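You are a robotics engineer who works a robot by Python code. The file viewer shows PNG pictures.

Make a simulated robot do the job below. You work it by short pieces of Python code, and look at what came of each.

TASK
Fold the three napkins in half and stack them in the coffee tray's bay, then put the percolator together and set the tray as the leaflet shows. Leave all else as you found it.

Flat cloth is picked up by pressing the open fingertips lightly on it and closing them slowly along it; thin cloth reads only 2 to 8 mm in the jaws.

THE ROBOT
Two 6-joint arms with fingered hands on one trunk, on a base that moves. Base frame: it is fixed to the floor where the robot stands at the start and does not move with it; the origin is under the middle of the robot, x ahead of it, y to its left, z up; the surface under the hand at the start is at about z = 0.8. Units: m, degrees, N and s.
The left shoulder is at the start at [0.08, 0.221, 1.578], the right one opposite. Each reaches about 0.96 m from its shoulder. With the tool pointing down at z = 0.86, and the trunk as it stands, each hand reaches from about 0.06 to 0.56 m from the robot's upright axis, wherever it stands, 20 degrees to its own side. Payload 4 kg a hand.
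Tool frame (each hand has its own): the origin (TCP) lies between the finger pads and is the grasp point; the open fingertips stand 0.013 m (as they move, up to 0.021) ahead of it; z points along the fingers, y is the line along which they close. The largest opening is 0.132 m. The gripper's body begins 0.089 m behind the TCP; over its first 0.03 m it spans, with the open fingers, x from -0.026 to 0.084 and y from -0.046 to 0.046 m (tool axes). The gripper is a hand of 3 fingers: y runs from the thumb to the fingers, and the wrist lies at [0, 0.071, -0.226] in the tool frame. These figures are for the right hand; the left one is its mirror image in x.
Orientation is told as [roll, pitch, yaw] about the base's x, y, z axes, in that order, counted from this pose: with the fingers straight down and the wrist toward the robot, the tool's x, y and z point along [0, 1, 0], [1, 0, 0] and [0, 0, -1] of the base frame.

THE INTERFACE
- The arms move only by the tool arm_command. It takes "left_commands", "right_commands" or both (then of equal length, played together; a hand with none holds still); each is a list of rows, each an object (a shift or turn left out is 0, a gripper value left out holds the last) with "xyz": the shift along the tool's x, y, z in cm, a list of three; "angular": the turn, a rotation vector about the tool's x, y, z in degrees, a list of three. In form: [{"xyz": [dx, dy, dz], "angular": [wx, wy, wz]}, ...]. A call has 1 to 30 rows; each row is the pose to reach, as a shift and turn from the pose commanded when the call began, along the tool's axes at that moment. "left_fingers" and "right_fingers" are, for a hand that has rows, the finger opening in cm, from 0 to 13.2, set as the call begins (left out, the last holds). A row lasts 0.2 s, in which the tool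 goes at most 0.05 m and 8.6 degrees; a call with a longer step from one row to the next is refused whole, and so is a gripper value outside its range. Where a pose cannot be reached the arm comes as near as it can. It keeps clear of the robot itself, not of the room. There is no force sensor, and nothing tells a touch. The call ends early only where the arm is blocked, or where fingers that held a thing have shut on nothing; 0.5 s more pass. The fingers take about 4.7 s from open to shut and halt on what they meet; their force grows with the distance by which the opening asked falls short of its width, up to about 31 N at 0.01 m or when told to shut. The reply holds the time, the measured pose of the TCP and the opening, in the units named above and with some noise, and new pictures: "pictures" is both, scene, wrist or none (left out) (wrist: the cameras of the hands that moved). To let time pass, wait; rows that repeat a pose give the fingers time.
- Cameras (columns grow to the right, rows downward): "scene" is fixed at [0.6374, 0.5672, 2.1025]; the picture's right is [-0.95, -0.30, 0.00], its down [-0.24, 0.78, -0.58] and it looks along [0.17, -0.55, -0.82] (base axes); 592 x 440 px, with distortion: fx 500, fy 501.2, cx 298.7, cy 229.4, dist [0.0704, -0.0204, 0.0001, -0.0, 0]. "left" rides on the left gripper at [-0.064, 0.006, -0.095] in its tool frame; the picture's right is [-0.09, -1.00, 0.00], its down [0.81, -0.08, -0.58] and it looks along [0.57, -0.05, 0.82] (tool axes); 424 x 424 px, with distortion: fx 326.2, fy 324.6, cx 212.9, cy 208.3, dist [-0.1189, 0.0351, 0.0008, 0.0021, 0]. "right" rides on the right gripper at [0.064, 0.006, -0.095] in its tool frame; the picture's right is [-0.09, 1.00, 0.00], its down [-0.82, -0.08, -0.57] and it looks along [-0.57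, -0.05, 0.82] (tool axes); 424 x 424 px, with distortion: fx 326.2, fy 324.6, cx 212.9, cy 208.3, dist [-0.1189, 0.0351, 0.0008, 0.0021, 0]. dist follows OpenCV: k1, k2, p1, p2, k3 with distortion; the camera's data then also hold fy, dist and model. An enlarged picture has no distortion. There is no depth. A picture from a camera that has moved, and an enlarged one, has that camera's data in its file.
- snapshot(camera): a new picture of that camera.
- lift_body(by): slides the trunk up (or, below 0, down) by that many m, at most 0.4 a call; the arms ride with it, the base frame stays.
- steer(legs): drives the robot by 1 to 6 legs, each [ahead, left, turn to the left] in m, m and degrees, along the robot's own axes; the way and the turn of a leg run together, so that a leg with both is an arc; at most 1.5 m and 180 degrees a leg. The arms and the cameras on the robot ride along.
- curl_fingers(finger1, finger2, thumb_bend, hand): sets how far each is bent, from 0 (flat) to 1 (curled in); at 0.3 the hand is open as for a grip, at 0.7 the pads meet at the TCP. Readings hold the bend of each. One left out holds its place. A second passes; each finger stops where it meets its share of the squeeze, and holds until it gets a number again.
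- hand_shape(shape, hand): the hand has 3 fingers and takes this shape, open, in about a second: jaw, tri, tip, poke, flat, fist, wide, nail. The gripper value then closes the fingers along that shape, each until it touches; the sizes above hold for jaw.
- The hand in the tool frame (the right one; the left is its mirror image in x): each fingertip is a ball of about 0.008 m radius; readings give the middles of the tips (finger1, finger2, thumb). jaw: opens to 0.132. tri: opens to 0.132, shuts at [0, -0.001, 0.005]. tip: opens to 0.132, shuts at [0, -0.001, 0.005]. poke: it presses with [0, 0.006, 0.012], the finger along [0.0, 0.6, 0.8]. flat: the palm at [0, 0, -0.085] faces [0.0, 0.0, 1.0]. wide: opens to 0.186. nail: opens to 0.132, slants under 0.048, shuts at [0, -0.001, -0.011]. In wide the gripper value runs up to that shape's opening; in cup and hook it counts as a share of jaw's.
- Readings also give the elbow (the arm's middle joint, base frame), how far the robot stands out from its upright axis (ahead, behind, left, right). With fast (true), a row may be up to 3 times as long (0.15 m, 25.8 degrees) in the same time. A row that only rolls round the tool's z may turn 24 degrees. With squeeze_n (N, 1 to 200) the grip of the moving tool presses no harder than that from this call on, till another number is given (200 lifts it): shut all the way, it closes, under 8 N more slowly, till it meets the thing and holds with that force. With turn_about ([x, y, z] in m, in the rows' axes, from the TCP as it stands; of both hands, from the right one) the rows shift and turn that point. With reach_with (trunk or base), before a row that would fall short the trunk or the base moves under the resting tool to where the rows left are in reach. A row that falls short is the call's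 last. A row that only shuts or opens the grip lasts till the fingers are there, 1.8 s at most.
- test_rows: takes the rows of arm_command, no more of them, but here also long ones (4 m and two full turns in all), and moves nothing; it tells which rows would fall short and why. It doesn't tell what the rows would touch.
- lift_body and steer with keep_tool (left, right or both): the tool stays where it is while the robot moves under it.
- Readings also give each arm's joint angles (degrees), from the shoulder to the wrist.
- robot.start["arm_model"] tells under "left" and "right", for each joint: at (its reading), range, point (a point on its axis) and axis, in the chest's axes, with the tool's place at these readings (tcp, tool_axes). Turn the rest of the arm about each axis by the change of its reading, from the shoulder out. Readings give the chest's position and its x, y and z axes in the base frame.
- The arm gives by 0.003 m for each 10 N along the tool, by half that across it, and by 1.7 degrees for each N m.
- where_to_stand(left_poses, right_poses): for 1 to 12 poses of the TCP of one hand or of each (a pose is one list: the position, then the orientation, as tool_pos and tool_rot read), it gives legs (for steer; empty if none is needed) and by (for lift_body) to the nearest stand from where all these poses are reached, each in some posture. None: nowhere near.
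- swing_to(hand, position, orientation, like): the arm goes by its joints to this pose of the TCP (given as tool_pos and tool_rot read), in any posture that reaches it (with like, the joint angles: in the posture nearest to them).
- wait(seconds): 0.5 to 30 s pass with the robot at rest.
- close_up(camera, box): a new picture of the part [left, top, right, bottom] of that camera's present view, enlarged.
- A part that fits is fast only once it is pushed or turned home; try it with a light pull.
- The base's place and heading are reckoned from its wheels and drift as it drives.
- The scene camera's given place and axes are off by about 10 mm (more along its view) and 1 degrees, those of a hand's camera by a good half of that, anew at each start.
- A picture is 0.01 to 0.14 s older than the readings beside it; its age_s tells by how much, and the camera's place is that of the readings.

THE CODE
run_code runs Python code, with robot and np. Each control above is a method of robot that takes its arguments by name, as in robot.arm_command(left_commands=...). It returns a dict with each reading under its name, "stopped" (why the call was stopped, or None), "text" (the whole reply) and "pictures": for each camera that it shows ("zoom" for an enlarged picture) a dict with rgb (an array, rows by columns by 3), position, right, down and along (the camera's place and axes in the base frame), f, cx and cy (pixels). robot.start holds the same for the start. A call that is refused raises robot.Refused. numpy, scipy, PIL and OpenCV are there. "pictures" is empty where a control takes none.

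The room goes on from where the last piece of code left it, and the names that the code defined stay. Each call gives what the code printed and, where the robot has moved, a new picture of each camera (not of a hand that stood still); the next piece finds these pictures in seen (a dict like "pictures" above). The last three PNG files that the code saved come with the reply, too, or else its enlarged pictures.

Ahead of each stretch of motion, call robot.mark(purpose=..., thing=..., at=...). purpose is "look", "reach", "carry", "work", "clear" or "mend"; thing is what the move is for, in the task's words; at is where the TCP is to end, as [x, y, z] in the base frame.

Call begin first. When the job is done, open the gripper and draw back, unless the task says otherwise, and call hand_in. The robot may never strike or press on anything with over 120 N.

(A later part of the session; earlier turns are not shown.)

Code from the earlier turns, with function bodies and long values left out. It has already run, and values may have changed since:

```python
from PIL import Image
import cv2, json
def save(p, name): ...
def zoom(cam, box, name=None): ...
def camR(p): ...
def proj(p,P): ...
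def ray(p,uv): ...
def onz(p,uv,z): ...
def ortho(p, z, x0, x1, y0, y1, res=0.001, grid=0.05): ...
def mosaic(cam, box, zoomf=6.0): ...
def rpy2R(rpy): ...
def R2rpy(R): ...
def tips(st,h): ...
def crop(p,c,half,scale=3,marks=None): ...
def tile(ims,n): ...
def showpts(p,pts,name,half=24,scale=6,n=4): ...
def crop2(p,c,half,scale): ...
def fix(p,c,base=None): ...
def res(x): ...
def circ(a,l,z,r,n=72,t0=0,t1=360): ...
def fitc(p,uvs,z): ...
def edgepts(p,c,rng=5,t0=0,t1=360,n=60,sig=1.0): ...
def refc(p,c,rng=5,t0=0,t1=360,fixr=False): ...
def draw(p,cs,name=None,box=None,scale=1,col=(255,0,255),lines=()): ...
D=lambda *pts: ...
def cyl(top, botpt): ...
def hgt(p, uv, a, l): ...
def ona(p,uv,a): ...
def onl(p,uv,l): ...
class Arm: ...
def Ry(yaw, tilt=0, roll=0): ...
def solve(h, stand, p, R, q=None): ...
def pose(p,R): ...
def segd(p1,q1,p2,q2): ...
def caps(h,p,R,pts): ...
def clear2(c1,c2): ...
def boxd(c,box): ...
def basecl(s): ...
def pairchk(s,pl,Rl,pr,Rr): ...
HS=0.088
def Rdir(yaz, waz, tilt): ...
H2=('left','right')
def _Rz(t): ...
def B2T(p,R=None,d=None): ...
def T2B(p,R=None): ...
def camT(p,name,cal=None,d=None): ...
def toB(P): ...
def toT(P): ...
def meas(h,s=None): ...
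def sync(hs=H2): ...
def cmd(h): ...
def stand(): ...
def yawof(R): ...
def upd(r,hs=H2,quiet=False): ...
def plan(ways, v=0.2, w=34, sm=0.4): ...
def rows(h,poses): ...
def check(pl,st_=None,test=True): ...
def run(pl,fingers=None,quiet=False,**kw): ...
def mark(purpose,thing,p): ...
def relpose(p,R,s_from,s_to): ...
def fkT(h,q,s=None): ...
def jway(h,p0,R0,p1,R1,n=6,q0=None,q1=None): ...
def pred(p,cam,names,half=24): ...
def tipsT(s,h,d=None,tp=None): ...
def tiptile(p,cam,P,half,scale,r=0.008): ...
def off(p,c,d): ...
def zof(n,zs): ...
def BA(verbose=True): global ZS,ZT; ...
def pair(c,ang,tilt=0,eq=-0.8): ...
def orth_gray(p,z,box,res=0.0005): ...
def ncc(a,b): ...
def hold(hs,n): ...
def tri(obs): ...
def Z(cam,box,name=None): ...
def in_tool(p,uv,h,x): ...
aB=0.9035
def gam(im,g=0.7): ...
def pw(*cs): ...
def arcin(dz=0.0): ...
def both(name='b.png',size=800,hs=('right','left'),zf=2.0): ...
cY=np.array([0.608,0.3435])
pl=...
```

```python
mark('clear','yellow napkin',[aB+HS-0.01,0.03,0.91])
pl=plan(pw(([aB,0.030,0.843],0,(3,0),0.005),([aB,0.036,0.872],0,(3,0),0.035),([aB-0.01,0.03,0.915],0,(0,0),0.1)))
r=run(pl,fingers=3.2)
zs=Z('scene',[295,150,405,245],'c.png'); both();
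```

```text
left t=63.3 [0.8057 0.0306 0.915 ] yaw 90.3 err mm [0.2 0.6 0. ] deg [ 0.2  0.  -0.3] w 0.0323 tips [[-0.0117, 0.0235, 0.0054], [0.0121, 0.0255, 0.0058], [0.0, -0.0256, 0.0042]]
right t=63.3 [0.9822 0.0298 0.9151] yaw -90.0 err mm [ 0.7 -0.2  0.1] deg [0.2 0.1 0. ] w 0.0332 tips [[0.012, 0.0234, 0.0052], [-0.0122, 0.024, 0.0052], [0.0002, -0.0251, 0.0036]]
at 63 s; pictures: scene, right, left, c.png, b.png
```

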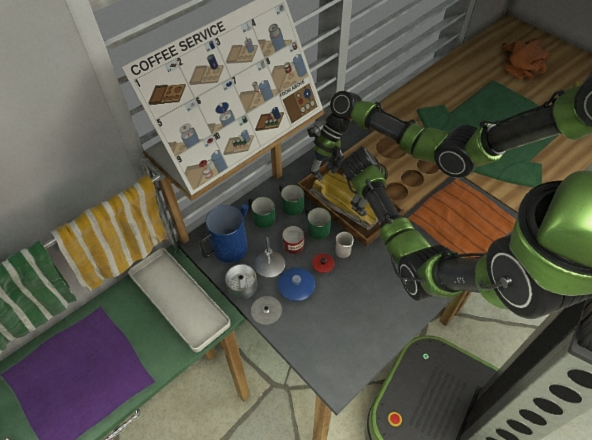

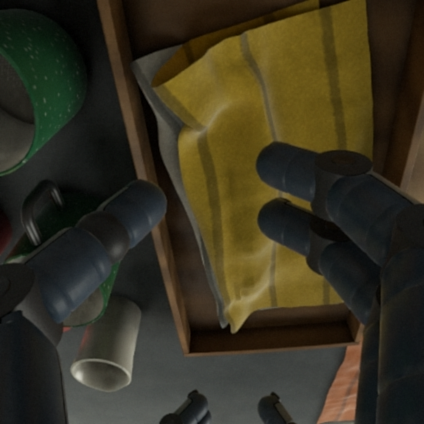

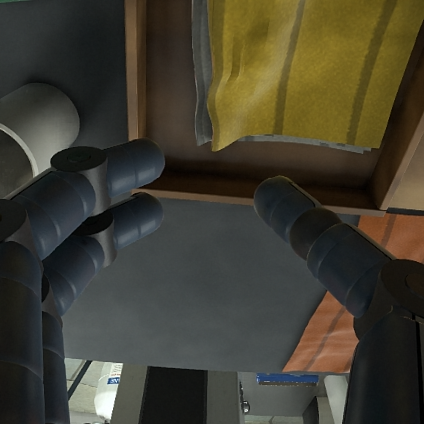

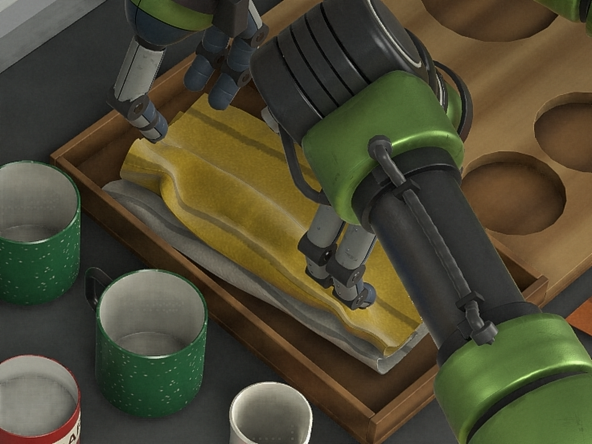

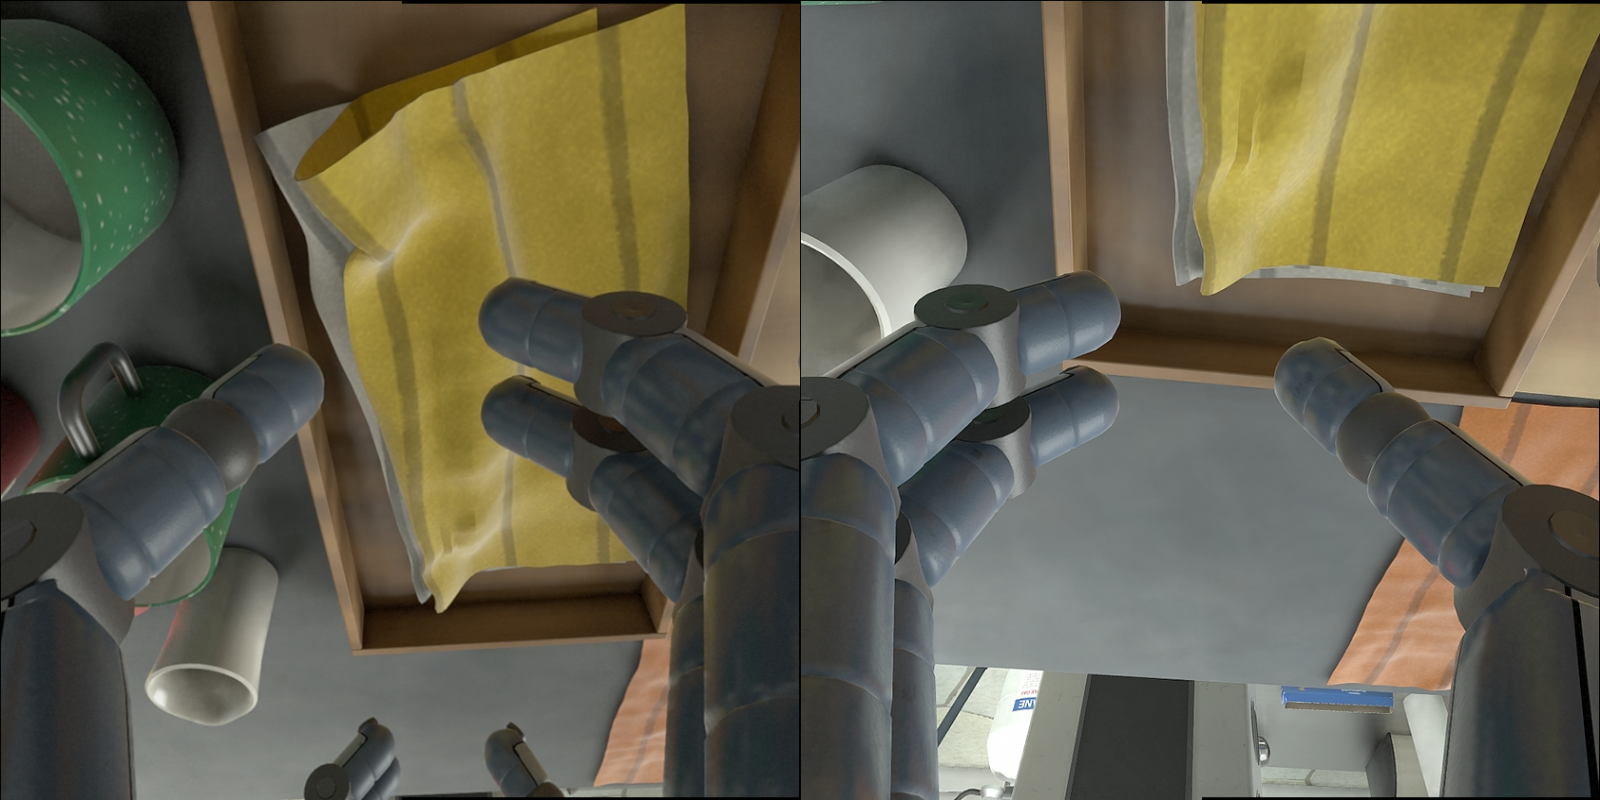

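```python
mr=camT(mosaic('right',[0,0,424,424],2.0),'right'); sc=mr['rgb'].shape[1]/800; scy=mr['rgb'].shape[0]/800
U=lambda u,v:(u*sc,v*scy)
print('far loop tip',tri([(zs,(124,165)),(mr,U(296,178))]))
print('near loop tip',tri([(zs,(388,350)),(mr,U(441,612))]))
print('white near',tri([(zs,(381,368)),(mr,U(422,602))]),'white far',tri([(zs,(102,187)),(mr,U(258,134))]))
print('dent',tri([(zs,(165,167)),(mr,U(390,258))]))
print('corners',onz(mr,[U(597,8),U(685,3)],0.815).round(3))
zoom('left',[300,60,424,184],'a.png'); zoom('scene',[370,195,400,230],'b.png')
```

```text
far loop tip (array([1.0089, 0.0563, 0.848 ]), [0.7, 0.7])
near loop tip (array([0.7845, 0.0286, 0.8342]), [1.1, 1.1])
white near (array([0.7813, 0.0381, 0.8256]), [0.6, 0.6]) white far (array([1.0174, 0.069 , 0.8273]), [1.1, 1.1])
dent (array([0.986 , 0.0352, 0.8495]), [2.3, 2.3])
corners [[ 1.04  -0.031  0.815]
 [ 1.039 -0.056  0.815]]
at 63 s; pictures: a.png, b.png
```

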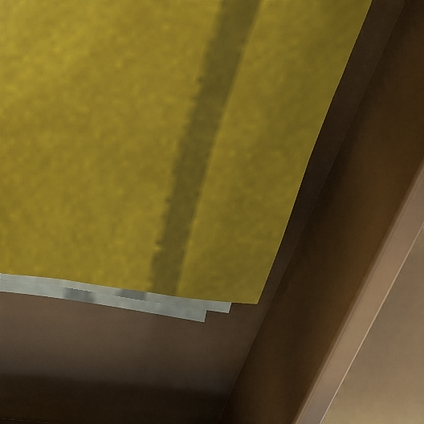

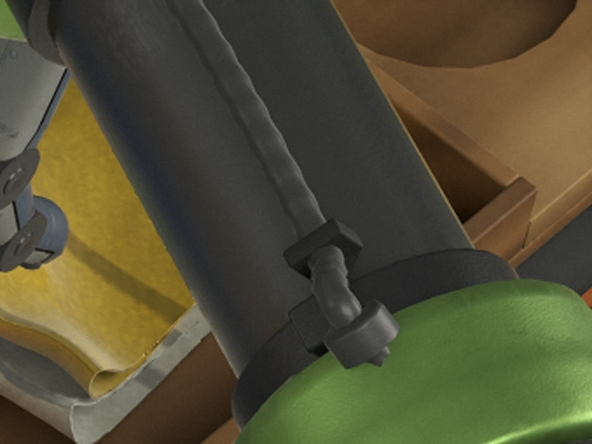

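```python
cO=np.array([0.6055,-0.219])
pl=plan(pw(([0.82,-0.02,0.925],-15,(4,0),0.2),([0.72,-0.10,0.915],-48,(4,2),0.2),([0.63,-0.195,0.875],-80,(0,0),0.2),([*cO,0.835],-90.8,0,0.15),([*cO,0.822],-90.8,0,0.06),([*cO,0.8135],-90.8,0,0.02))); check(pl)
```

```text
left rows 20 joint margin 8@12 ik 0.0000 shelf 0.072 dq 9 q [-64.  41.  24.  28. -93.  43.]
right rows 20 joint margin 28@2 ik 0.0000 shelf 0.043 dq 10 q [ 71. -24. 107.  36. -63. 114.]
arms clear 0.028@0
every row is in reach
left fingertips at the last pose, as now bent (base frame): [[0.472, -0.435, 0.809], [0.485, -0.415, 0.808], [0.436, -0.4, 0.809]]
right fingertips at the last pose, as now bent (base frame): [[0.342, -0.563, 0.808], [0.354, -0.542, 0.808], [0.391, -0.577, 0.808]]
at 63 s; pictures: scene
```

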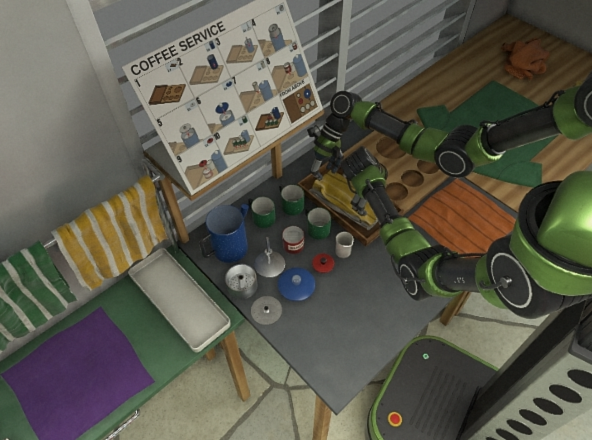

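```python
mark('reach','orange napkin',pl['right'][-1][0])
r=run(pl,fingers=6.0)
zs=Z('scene',[295,150,405,245],'c.png')
for h,box in (('right',(0.53,0.69,-0.37,-0.15)),('left',(0.53,0.69,-0.2,-0.05))):
    pass
```

```text
left t=67.8 [ 0.607 -0.131  0.815] yaw -0.5 err mm [ 0.2 -0.   1.5] deg [ 0.2  0.1 -0.3] w 0.0599 tips [[-0.0119, 0.0372, 0.0057], [0.0124, 0.0377, 0.0063], [0.0003, -0.0391, 0.0038]]
right t=67.8 [ 0.6042 -0.3063  0.8146] yaw 179.2 err mm [-0.1  0.7  1.1] deg [-0. -0.  0.] w 0.0596 tips [[0.0127, 0.038, 0.0048], [-0.0112, 0.0377, 0.0049], [0.0001, -0.0392, 0.0042]]
at 68 s; pictures: scene, right, left, c.png
```

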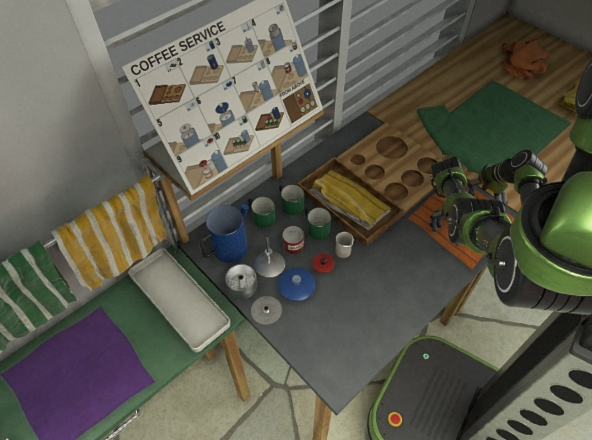

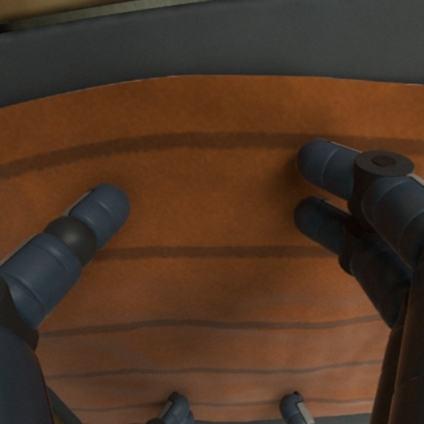

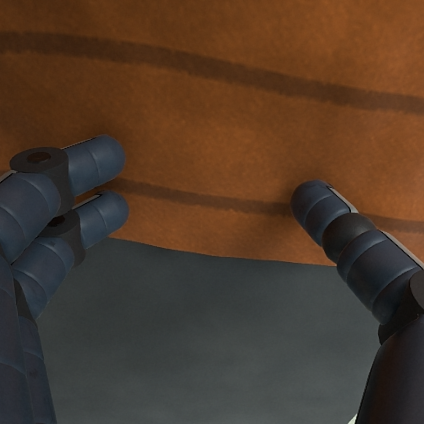

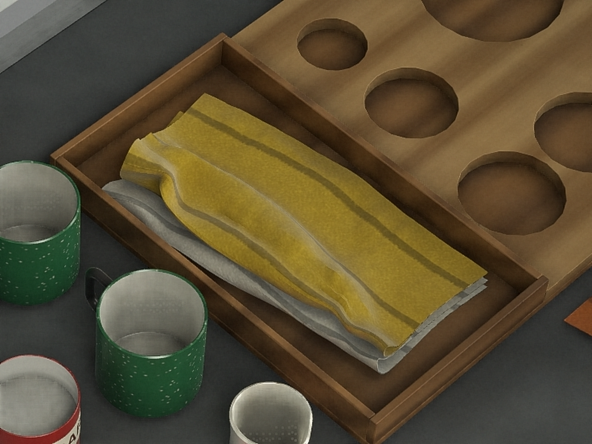

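```python
mark('work','orange napkin',cmd('right')[0])
r=run(hold(H2,3),fingers=0.0)
both();
ws=[([*cO,0.85],-90.8,0,0.06),([0.615,-0.215,0.905],-86,0,0.12)]
for f in np.linspace(0,1,8)[1:]:
    ws.append(([0.615+(aB-0.615)*f,-0.215+0.09*min(1,1.6*f)+0.03*np.sin(np.pi*f),0.905+0.055*min(1,f*3.5)],-86*(1-f),(12*f,3*f),0.16))
pl=plan(pw(*ws),w=28); check(pl)
```

```text
left t=72.1 [ 0.607  -0.1316  0.8151] yaw -0.5 err mm [ 0.2 -0.6  1.6] deg [ 0.1  0.1 -0.3] w 0.0 tips [[-0.0118, 0.0006, 0.0054], [0.0113, 0.0001, 0.0052], [0.0007, -0.0096, 0.004]]
right t=72.1 [ 0.6037 -0.3059  0.8148] yaw 179.2 err mm [-0.6  1.1  1.3] deg [ 0.  -0.2  0. ] w 0.0 tips [[0.0118, 0.0078, 0.0012], [-0.013, 0.0047, 0.0045], [0.0003, -0.0043, 0.0034]]
left rows 24 joint margin 1@9 ik 0.0000 shelf 0.078 dq 7 q [-46.  38.  52.  47. -66. 111.]
right rows 24 joint margin 16@23 ik 0.0000 shelf 0.165 dq 7 q [ 22.  33.  62.  42. -99.  88.]
arms clear -0.002@23
every row is in reach
left fingertips at the last pose, as now bent (base frame): [[0.653, -0.516, 0.955], [0.631, -0.505, 0.955], [0.638, -0.518, 0.958]]
right fingertips at the last pose, as now bent (base frame): [[0.802, -0.61, 0.959], [0.783, -0.595, 0.955], [0.798, -0.593, 0.957]]
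at 72 s; pictures: scene, right, left, b.png
```

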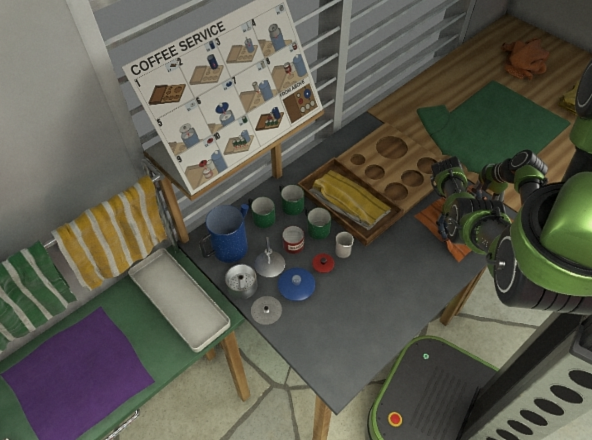

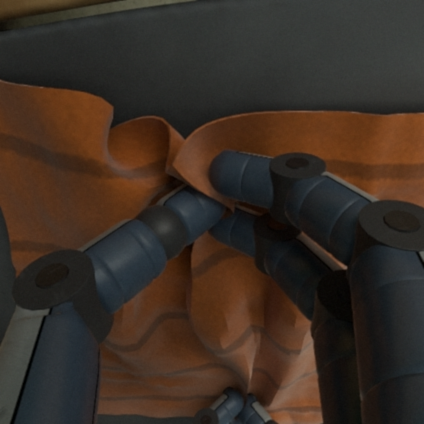

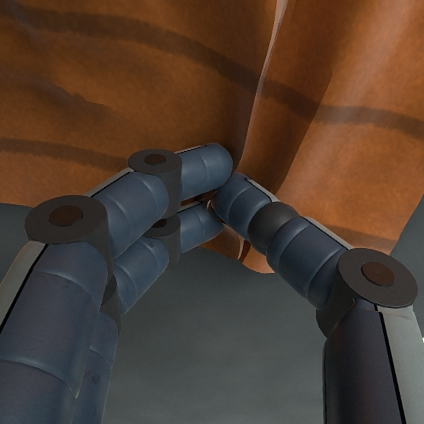

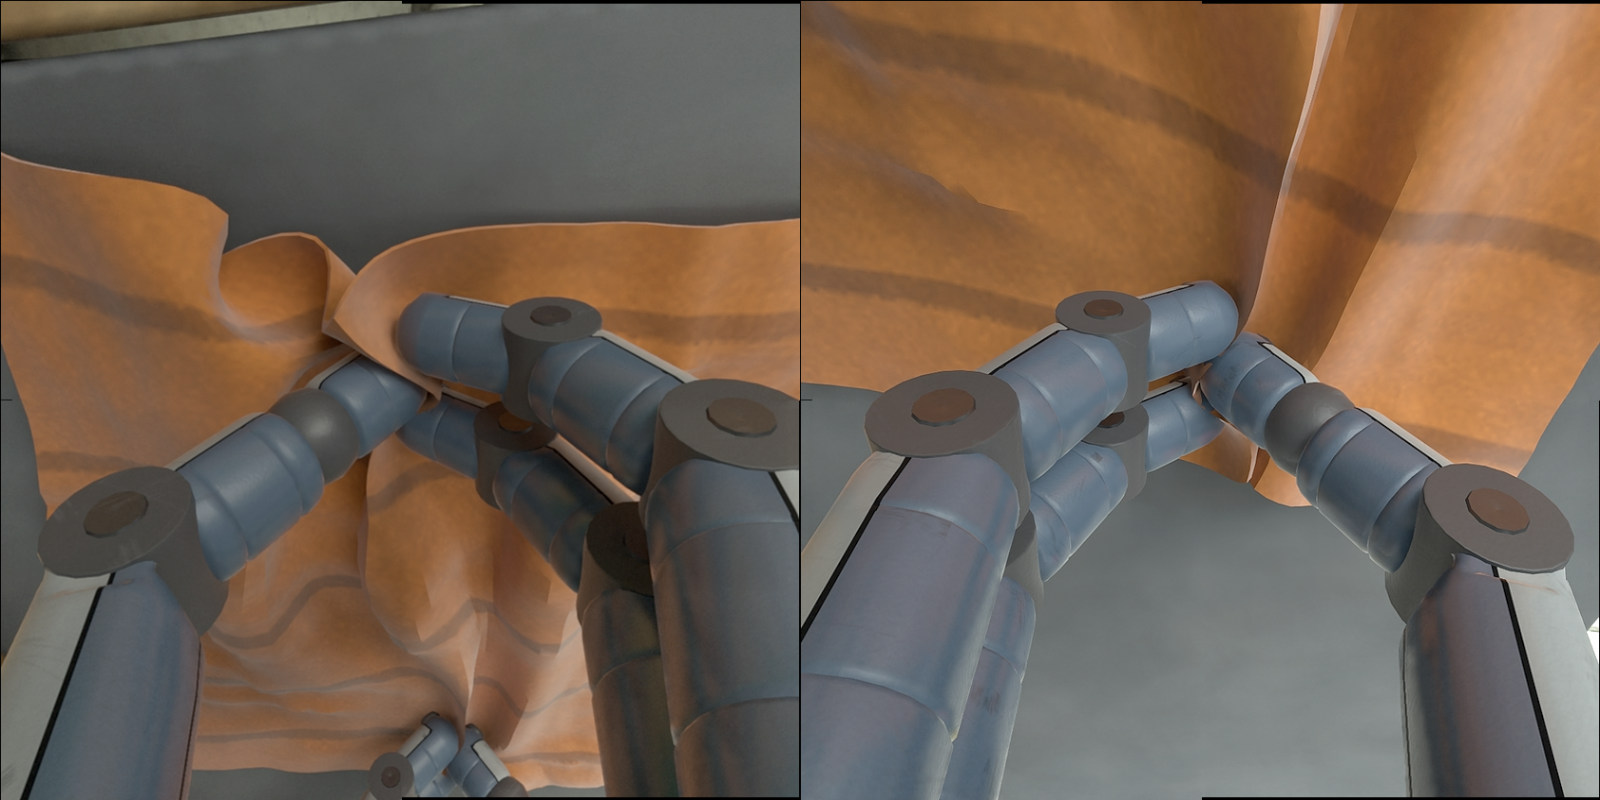

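```python
zs=Z('scene',[400,165,510,275],'a.png')
a=zoom('right',[80,90,280,290]); b=zoom('left',[150,130,330,310]); c=zoom('right',[100,254,340,424])
Image.fromarray(gam(np.hstack([cv2.resize(m['rgb'],(636,636),interpolation=cv2.INTER_CUBIC) for m in (a,b,c)]))).save('b.png')
```

```text
at 72 s; pictures: a.png, b.png
```

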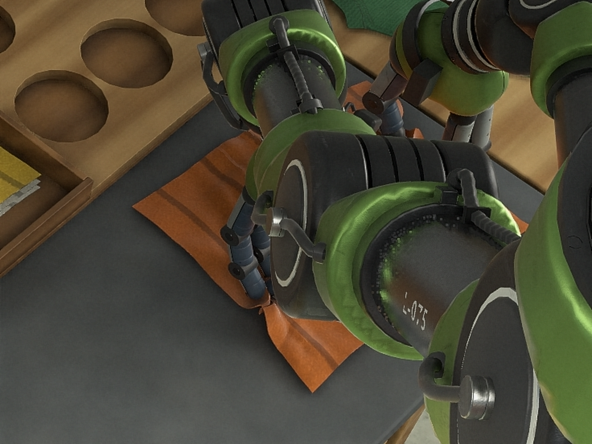

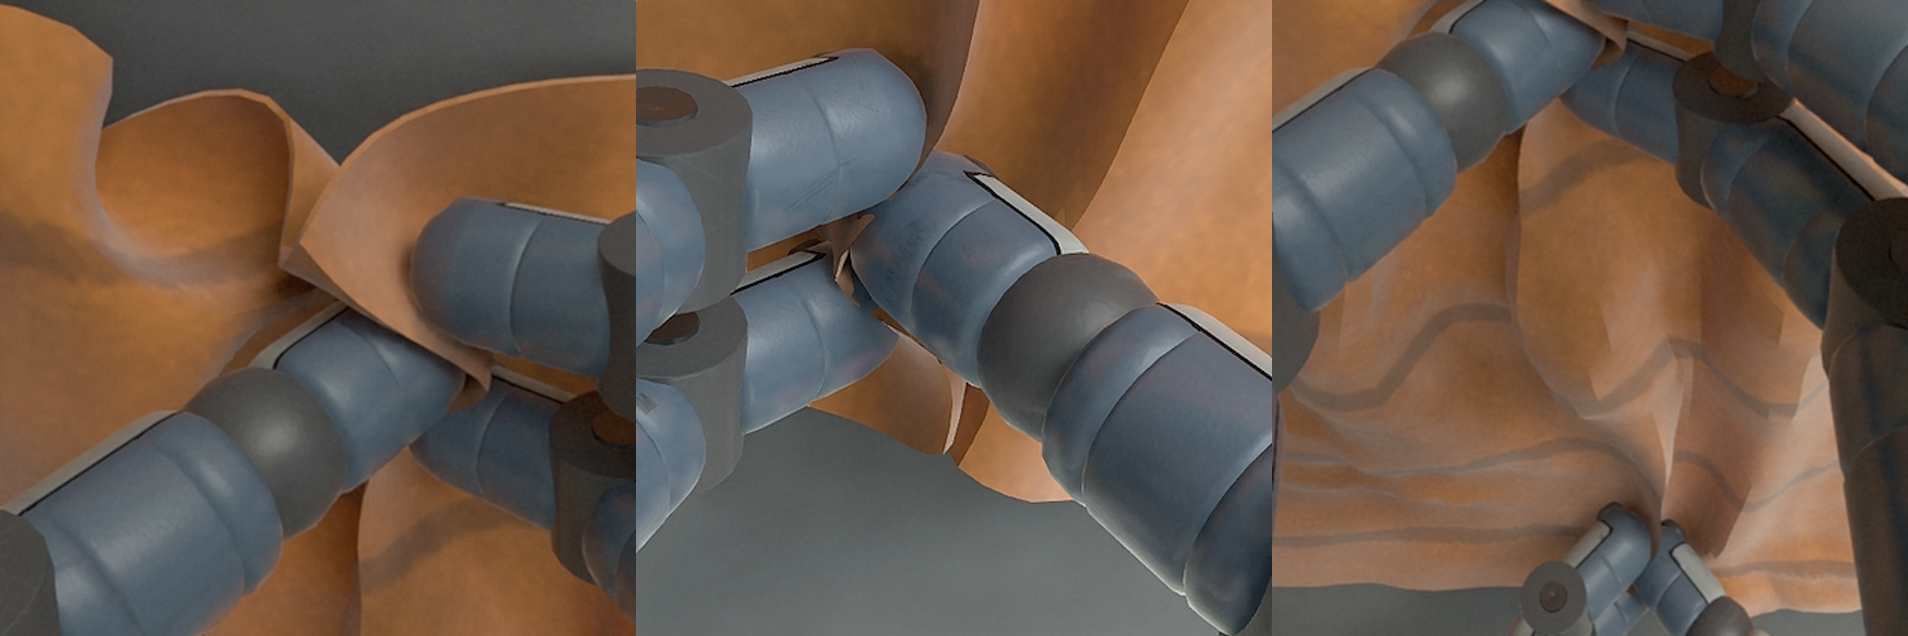

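```python
print('left corners',onz(zs,[(133,206),(312,392),(250,307),(268,330)],0.8025).round(4))
pr=camT(seen['right'],'right'); pl_=camT(seen['left'],'left')
print('right cam',onz(pr,[(0,80),(110,105),(424,113),(186,140)],0.803).round(4))
Image.fromarray(gam(np.hstack([ortho(pr,0.804,0.47,0.75,-0.37,-0.08,res=0.0005),ortho(pl_,0.804,0.47,0.75,-0.37,-0.08,res=0.0005),ortho(zs,0.804,0.47,0.75,-0.37,-0.08,res=0.0005)]))).save('a.png')
```

```text
left corners [[ 0.725  -0.1189  0.8025]
 [ 0.5246 -0.0829  0.8025]
 [ 0.6027 -0.1099  0.8025]
 [ 0.5805 -0.1031  0.8025]]
right cam [[ 0.6682 -0.3546  0.803 ]
 [ 0.634  -0.3413  0.803 ]
 [ 0.5277 -0.3281  0.803 ]
 [ 0.6109 -0.3259  0.803 ]]
at 72 s; pictures: a.png
```

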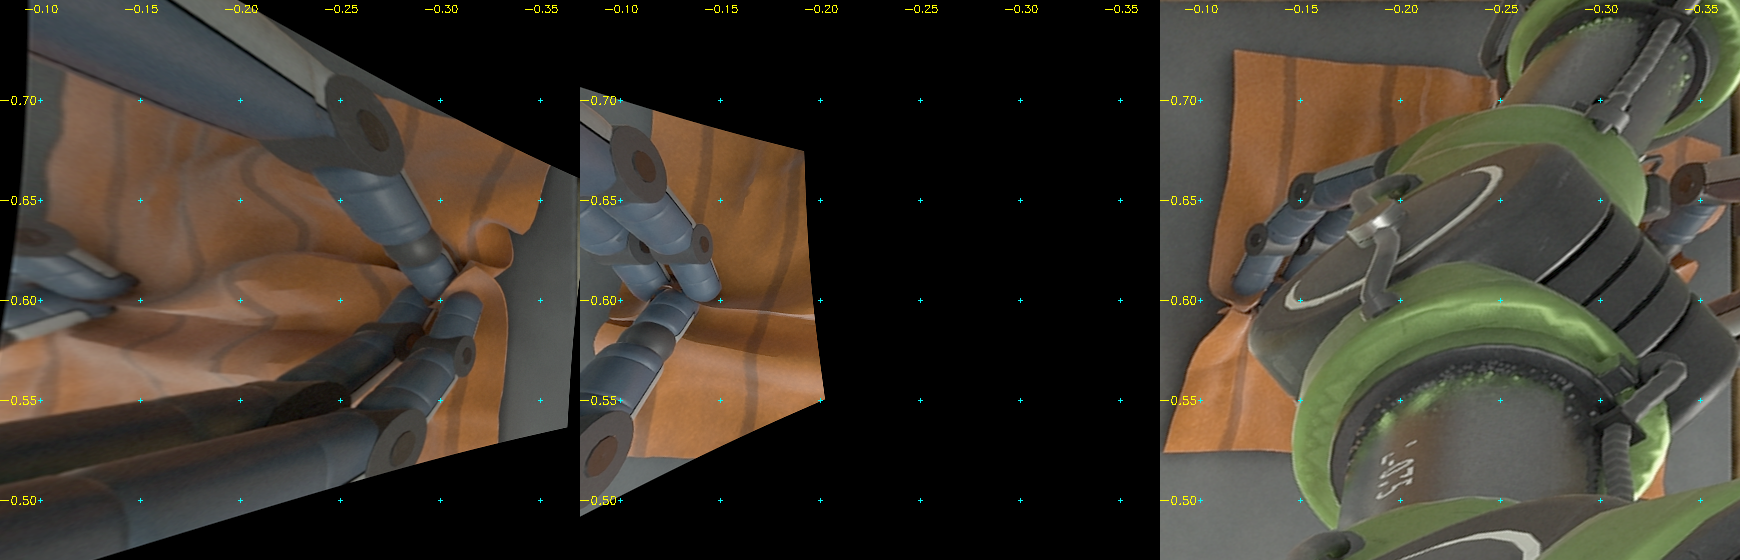

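```python
mark('carry','orange napkin',[aB+HS,0.027,0.845])
r=run(pl)
zs=Z('scene',[300,135,430,245],'a.png'); both();
```

```text
left t=77.6 [ 0.8163 -0.1249  0.9599] yaw 90.0 err mm [ 0.8  0.1 -0.1] deg [-0.1  0.   0. ] w 0.0 tips [[-0.0118, 0.0006, 0.0054], [0.0113, 0.0001, 0.0052], [0.0002, -0.0078, 0.0024]]
right t=77.6 [ 0.9913 -0.1248  0.9605] yaw -90.1 err mm [-0.2  0.2  0.5] deg [0.2 0.  0.1] w 0.0 tips [[0.0124, 0.0074, 0.0004], [-0.0118, 0.0049, 0.0062], [-0.0003, -0.0029, 0.0024]]
at 78 s; pictures: scene, right, left, a.png, b.png
```

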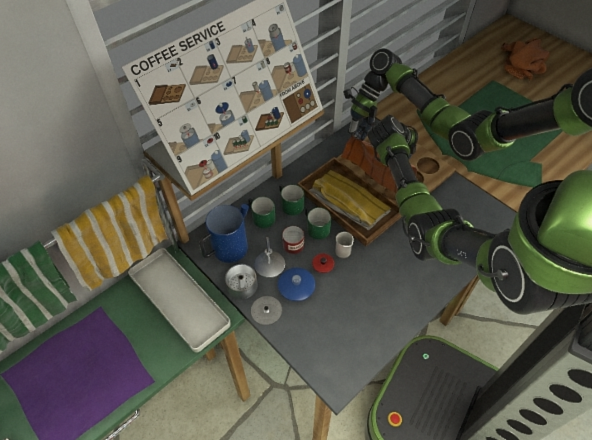

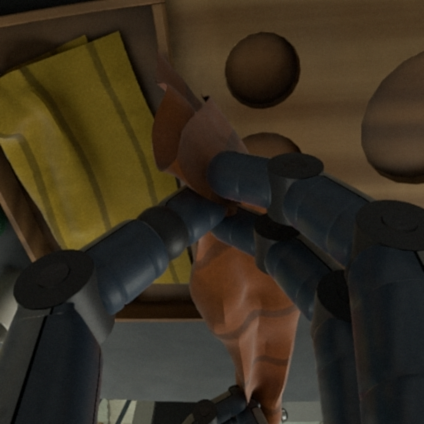

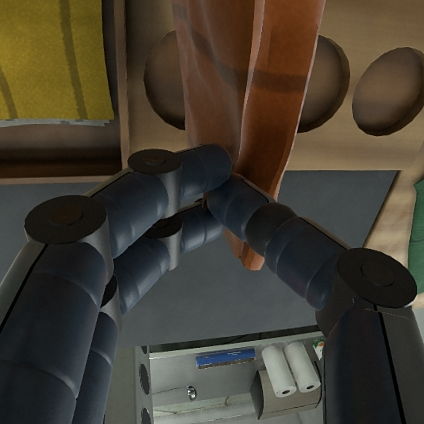

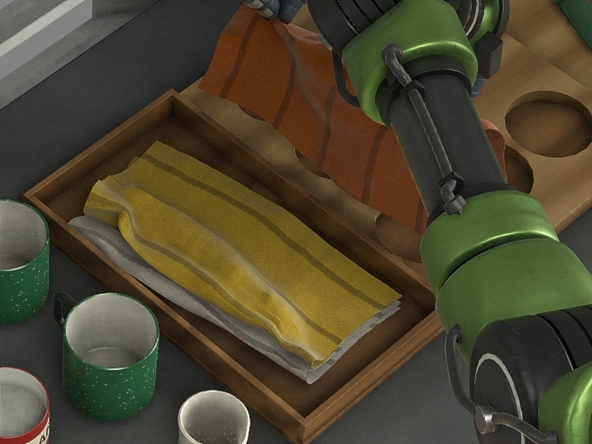

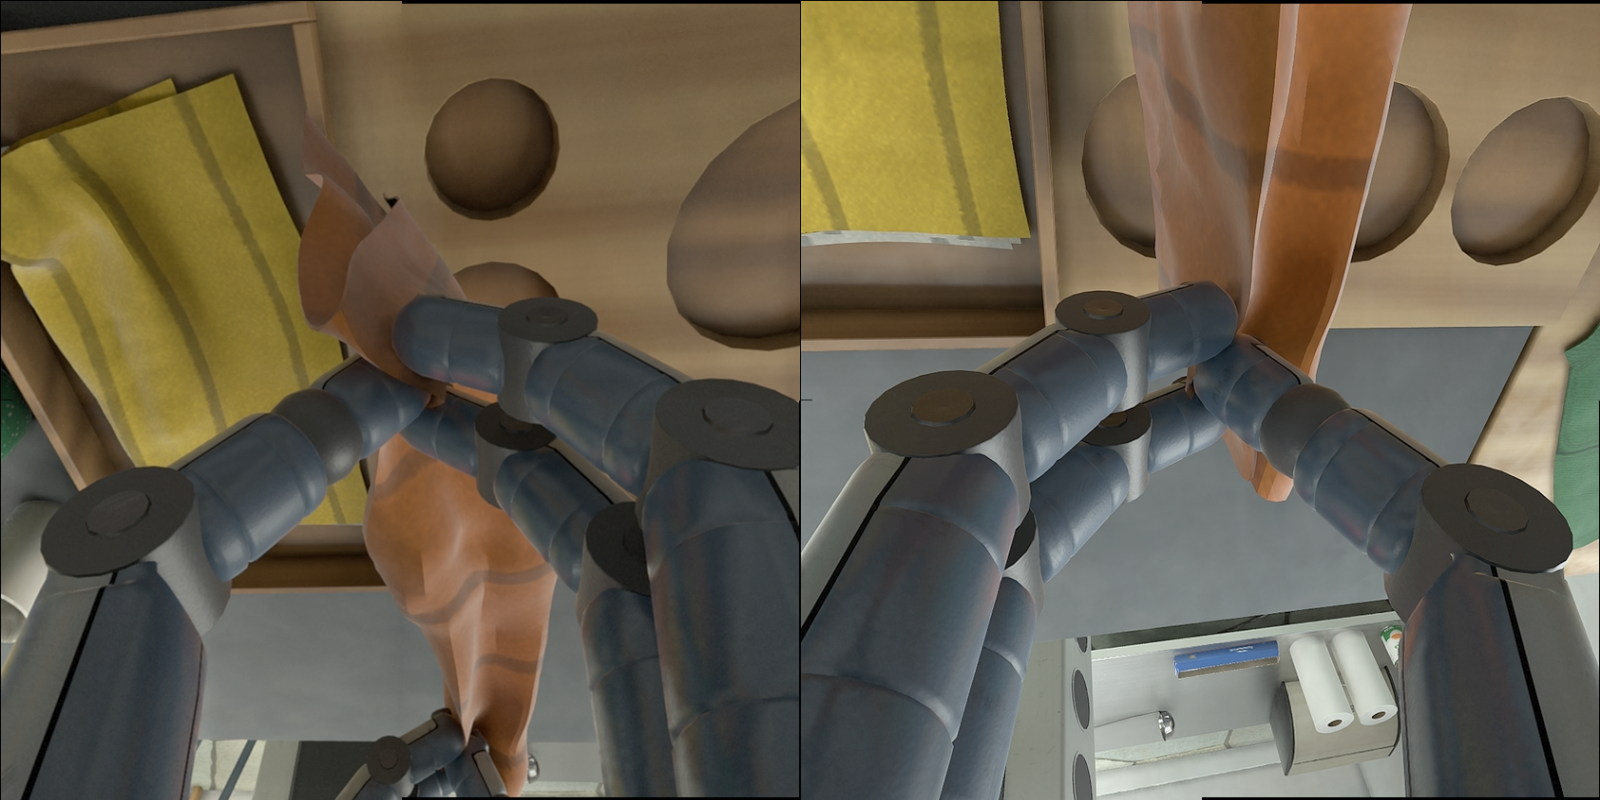

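```python
mr=camT(mosaic('right',[0,0,424,424],2.0),'right')
print(tri([(zs,(199,88)),(mr,U(305,110))]))
for uv in [(268,122),(320,170),(362,201),(415,230)]: print(onl(zs,uv,-0.11),onl(zs,uv,-0.125))
zoom('right',[130,40,260,170],'a.png'); zoom('scene',[335,140,405,195],'b.png')
```

```text
(array([ 1.0299, -0.0921,  0.8568]), [0.6, 0.6])
[ 0.9673 -0.11    0.8524] [ 0.9786 -0.125   0.8321]
[ 0.9084 -0.11    0.8427] [ 0.9187 -0.125   0.8223]
[ 0.8631 -0.11    0.8433] [ 0.8727 -0.125   0.8229]
[ 0.8098 -0.11    0.8546] [ 0.8185 -0.125   0.8344]
at 78 s; pictures: a.png, b.png
```

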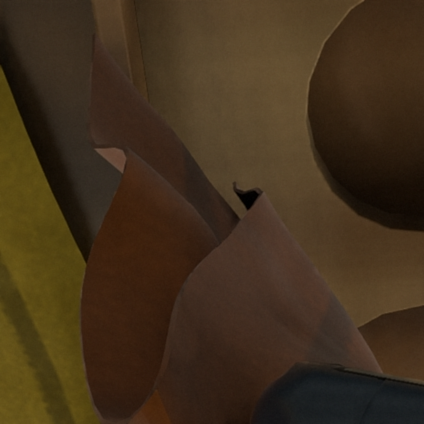

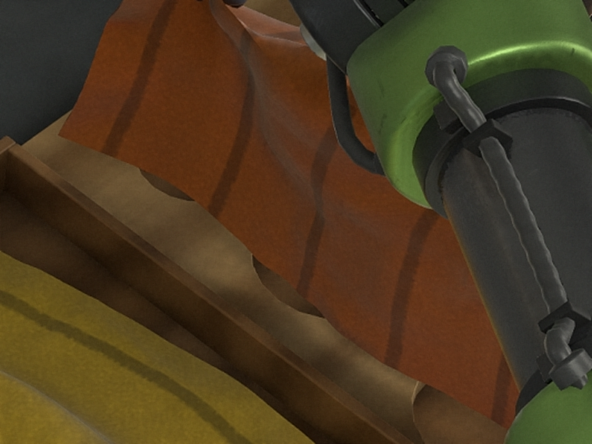

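```python
pl=plan(pw(([aB,-0.141,0.95],0,(13,3),0.06),([aB,-0.138,0.932],0,(12,3),0.06),([aB,-0.065,0.912],0,(8,0),0.07),([aB,-0.025,0.886],0,(5,0),0.06),([aB,0.0,0.862],0,(3,0),0.05),([aB,0.022,0.848],0,(3,0),0.04),([aB,0.036,0.845],0,(3,0),0.035))); check(pl)
r=run(pl)
zs=Z('scene',[295,150,405,245],'a.png'); both();
```

```text
left rows 24 joint margin 44@3 ik 0.0000 shelf 0.066 dq 3 q [-34.  29.  50.  43. -69.  97.]
right rows 24 joint margin 16@0 ik 0.0000 shelf 0.066 dq 3 q [  5.  40.  31.  42. -69.  85.]
arms clear -0.003@0
every row is in reach
left fingertips at the last pose, as now bent (base frame): [[0.732, -0.375, 0.84], [0.711, -0.364, 0.84], [0.717, -0.377, 0.842]]
right fingertips at the last pose, as now bent (base frame): [[0.882, -0.469, 0.844], [0.862, -0.455, 0.839], [0.877, -0.454, 0.842]]
left t=82.9 [0.8157 0.0359 0.8452] yaw 89.8 err mm [ 0.2 -0.1  0.2] deg [0.  0.  0.2] w 0.0 tips [[-0.0118, 0.0006, 0.0054], [0.0113, 0.0001, 0.0052], [0.0002, -0.0078, 0.0024]]
right t=82.9 [0.9919 0.0359 0.845 ] yaw -90.2 err mm [ 0.4 -0.1  0. ] deg [ 0.1 -0.1  0.2] w 0.0 tips [[0.0124, 0.0074, 0.0004], [-0.0118, 0.0049, 0.0062], [-0.0003, -0.0029, 0.0024]]
at 83 s; pictures: scene, right, left, a.png, b.png
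```

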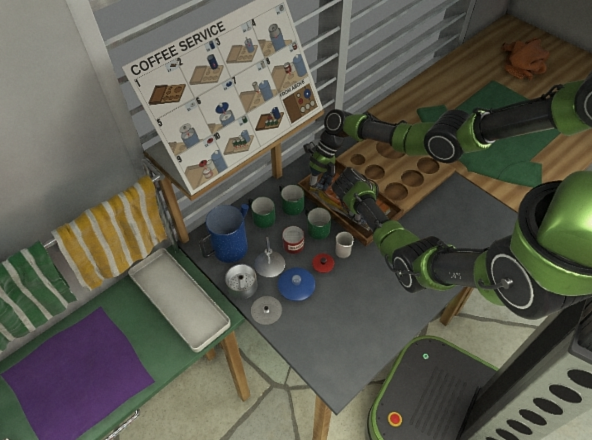

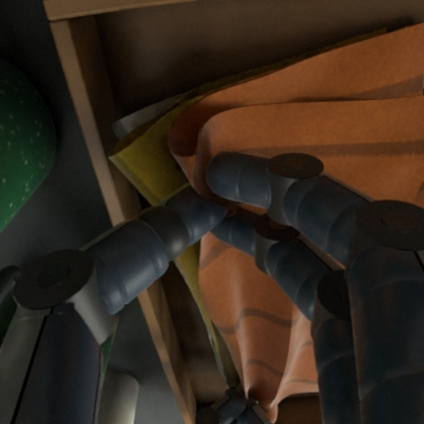

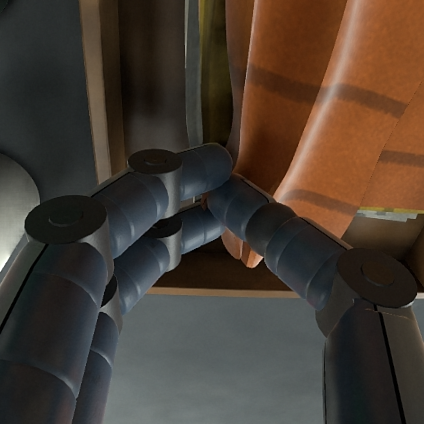

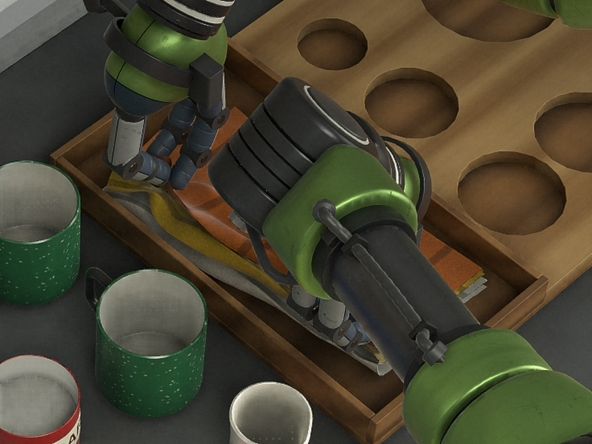

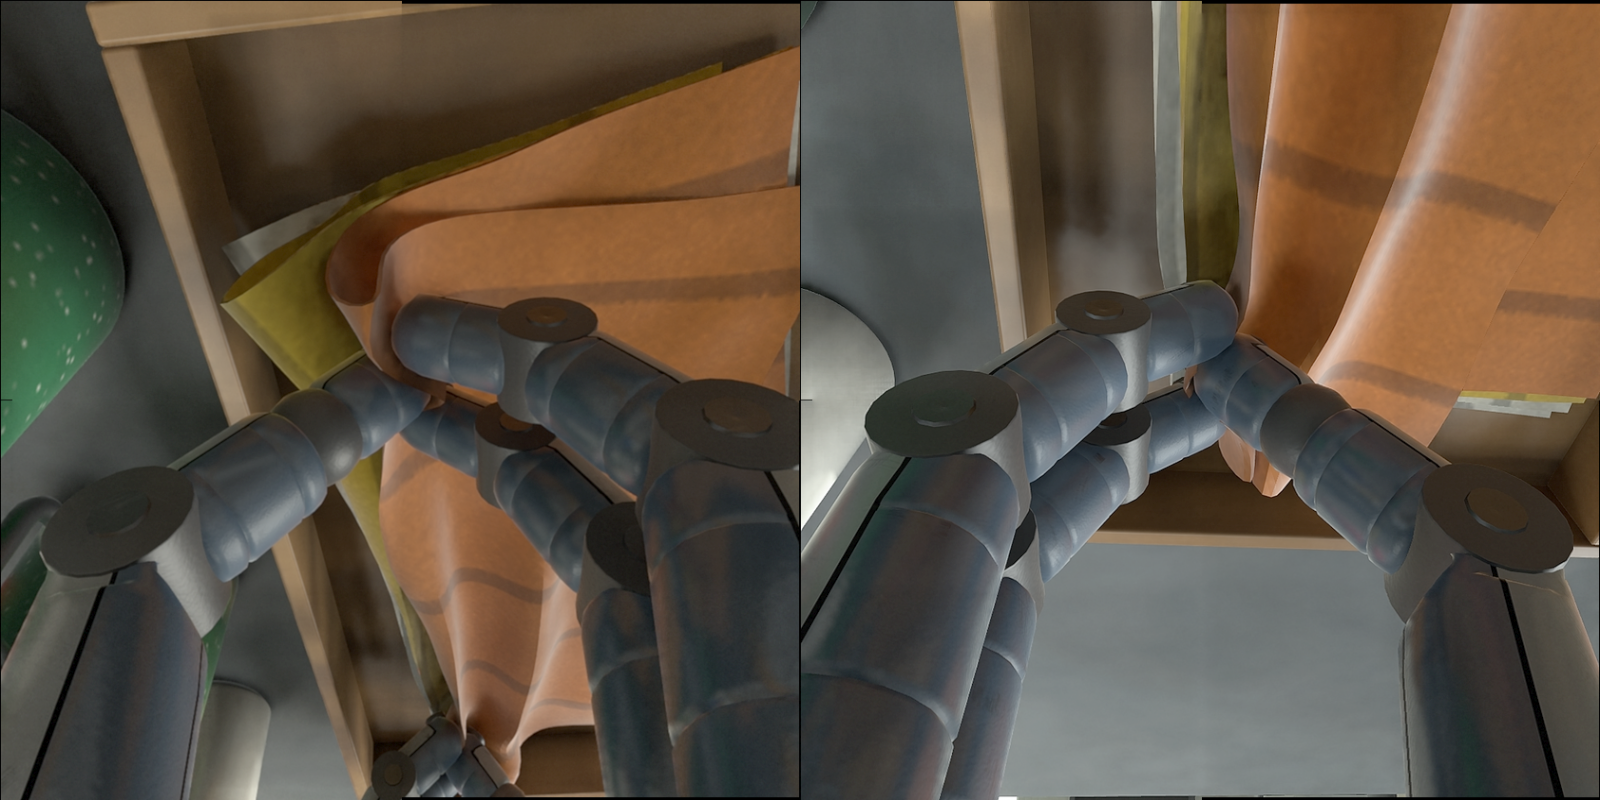

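```python
pr=camT(seen['right'],'right'); pl_=camT(seen['left'],'left')
zz=Z('scene',[345,185,405,240],'b.png')
Image.fromarray(gam(np.hstack([ortho(pr,0.822,0.74,1.07,-0.1,0.09,res=0.0004),ortho(pl_,0.822,0.74,1.07,-0.1,0.09,res=0.0004),ortho(zs,0.822,0.74,1.07,-0.1,0.09,res=0.0004)]))).save('a.png')
zoom('right',[200,300,360,424],'c.png')
```

```text
at 83 s; pictures: b.png, a.png, c.png
```

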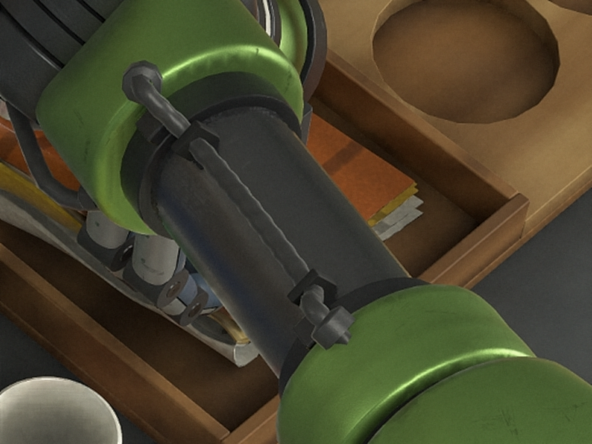

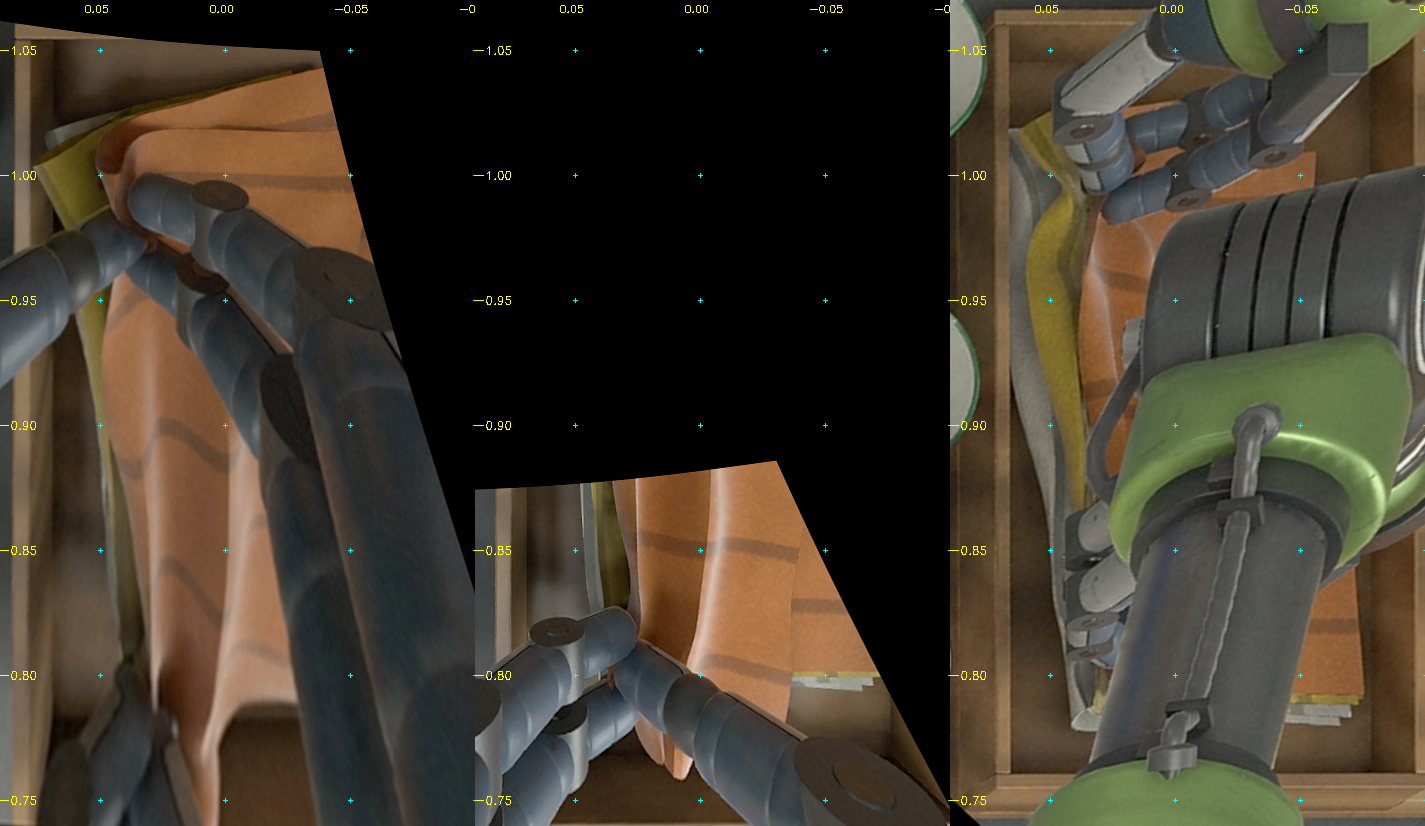

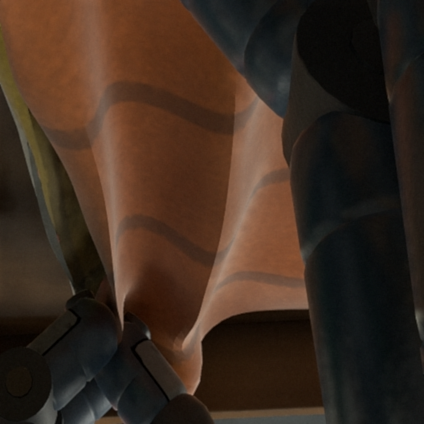

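```python
mark('clear','orange napkin',[aB+HS,0.028,0.85])
pl=plan(pw(([aB,0.030,0.848],0,(3,0),0.005)),sm=0.2)
r=run(pl,fingers=4.6)
zs=Z('scene',[295,150,405,245],'a.png'); both();
```

```text
left t=85.4 [0.8159 0.0306 0.8479] yaw 89.8 err mm [ 0.4  0.6 -0.1] deg [-0.1  0.   0.2] w 0.0461 tips [[-0.0121, 0.0313, 0.0053], [0.0123, 0.0307, 0.0052], [0.0, -0.0323, 0.0043]]
right t=85.4 [0.9923 0.0308 0.8476] yaw -90.2 err mm [ 0.8  0.8 -0.4] deg [ 0.1 -0.   0.2] w 0.0465 tips [[0.0129, 0.0308, 0.0052], [-0.0121, 0.0307, 0.0045], [-0.0007, -0.0313, 0.0039]]
at 85 s; pictures: scene, right, left, a.png, b.png
```

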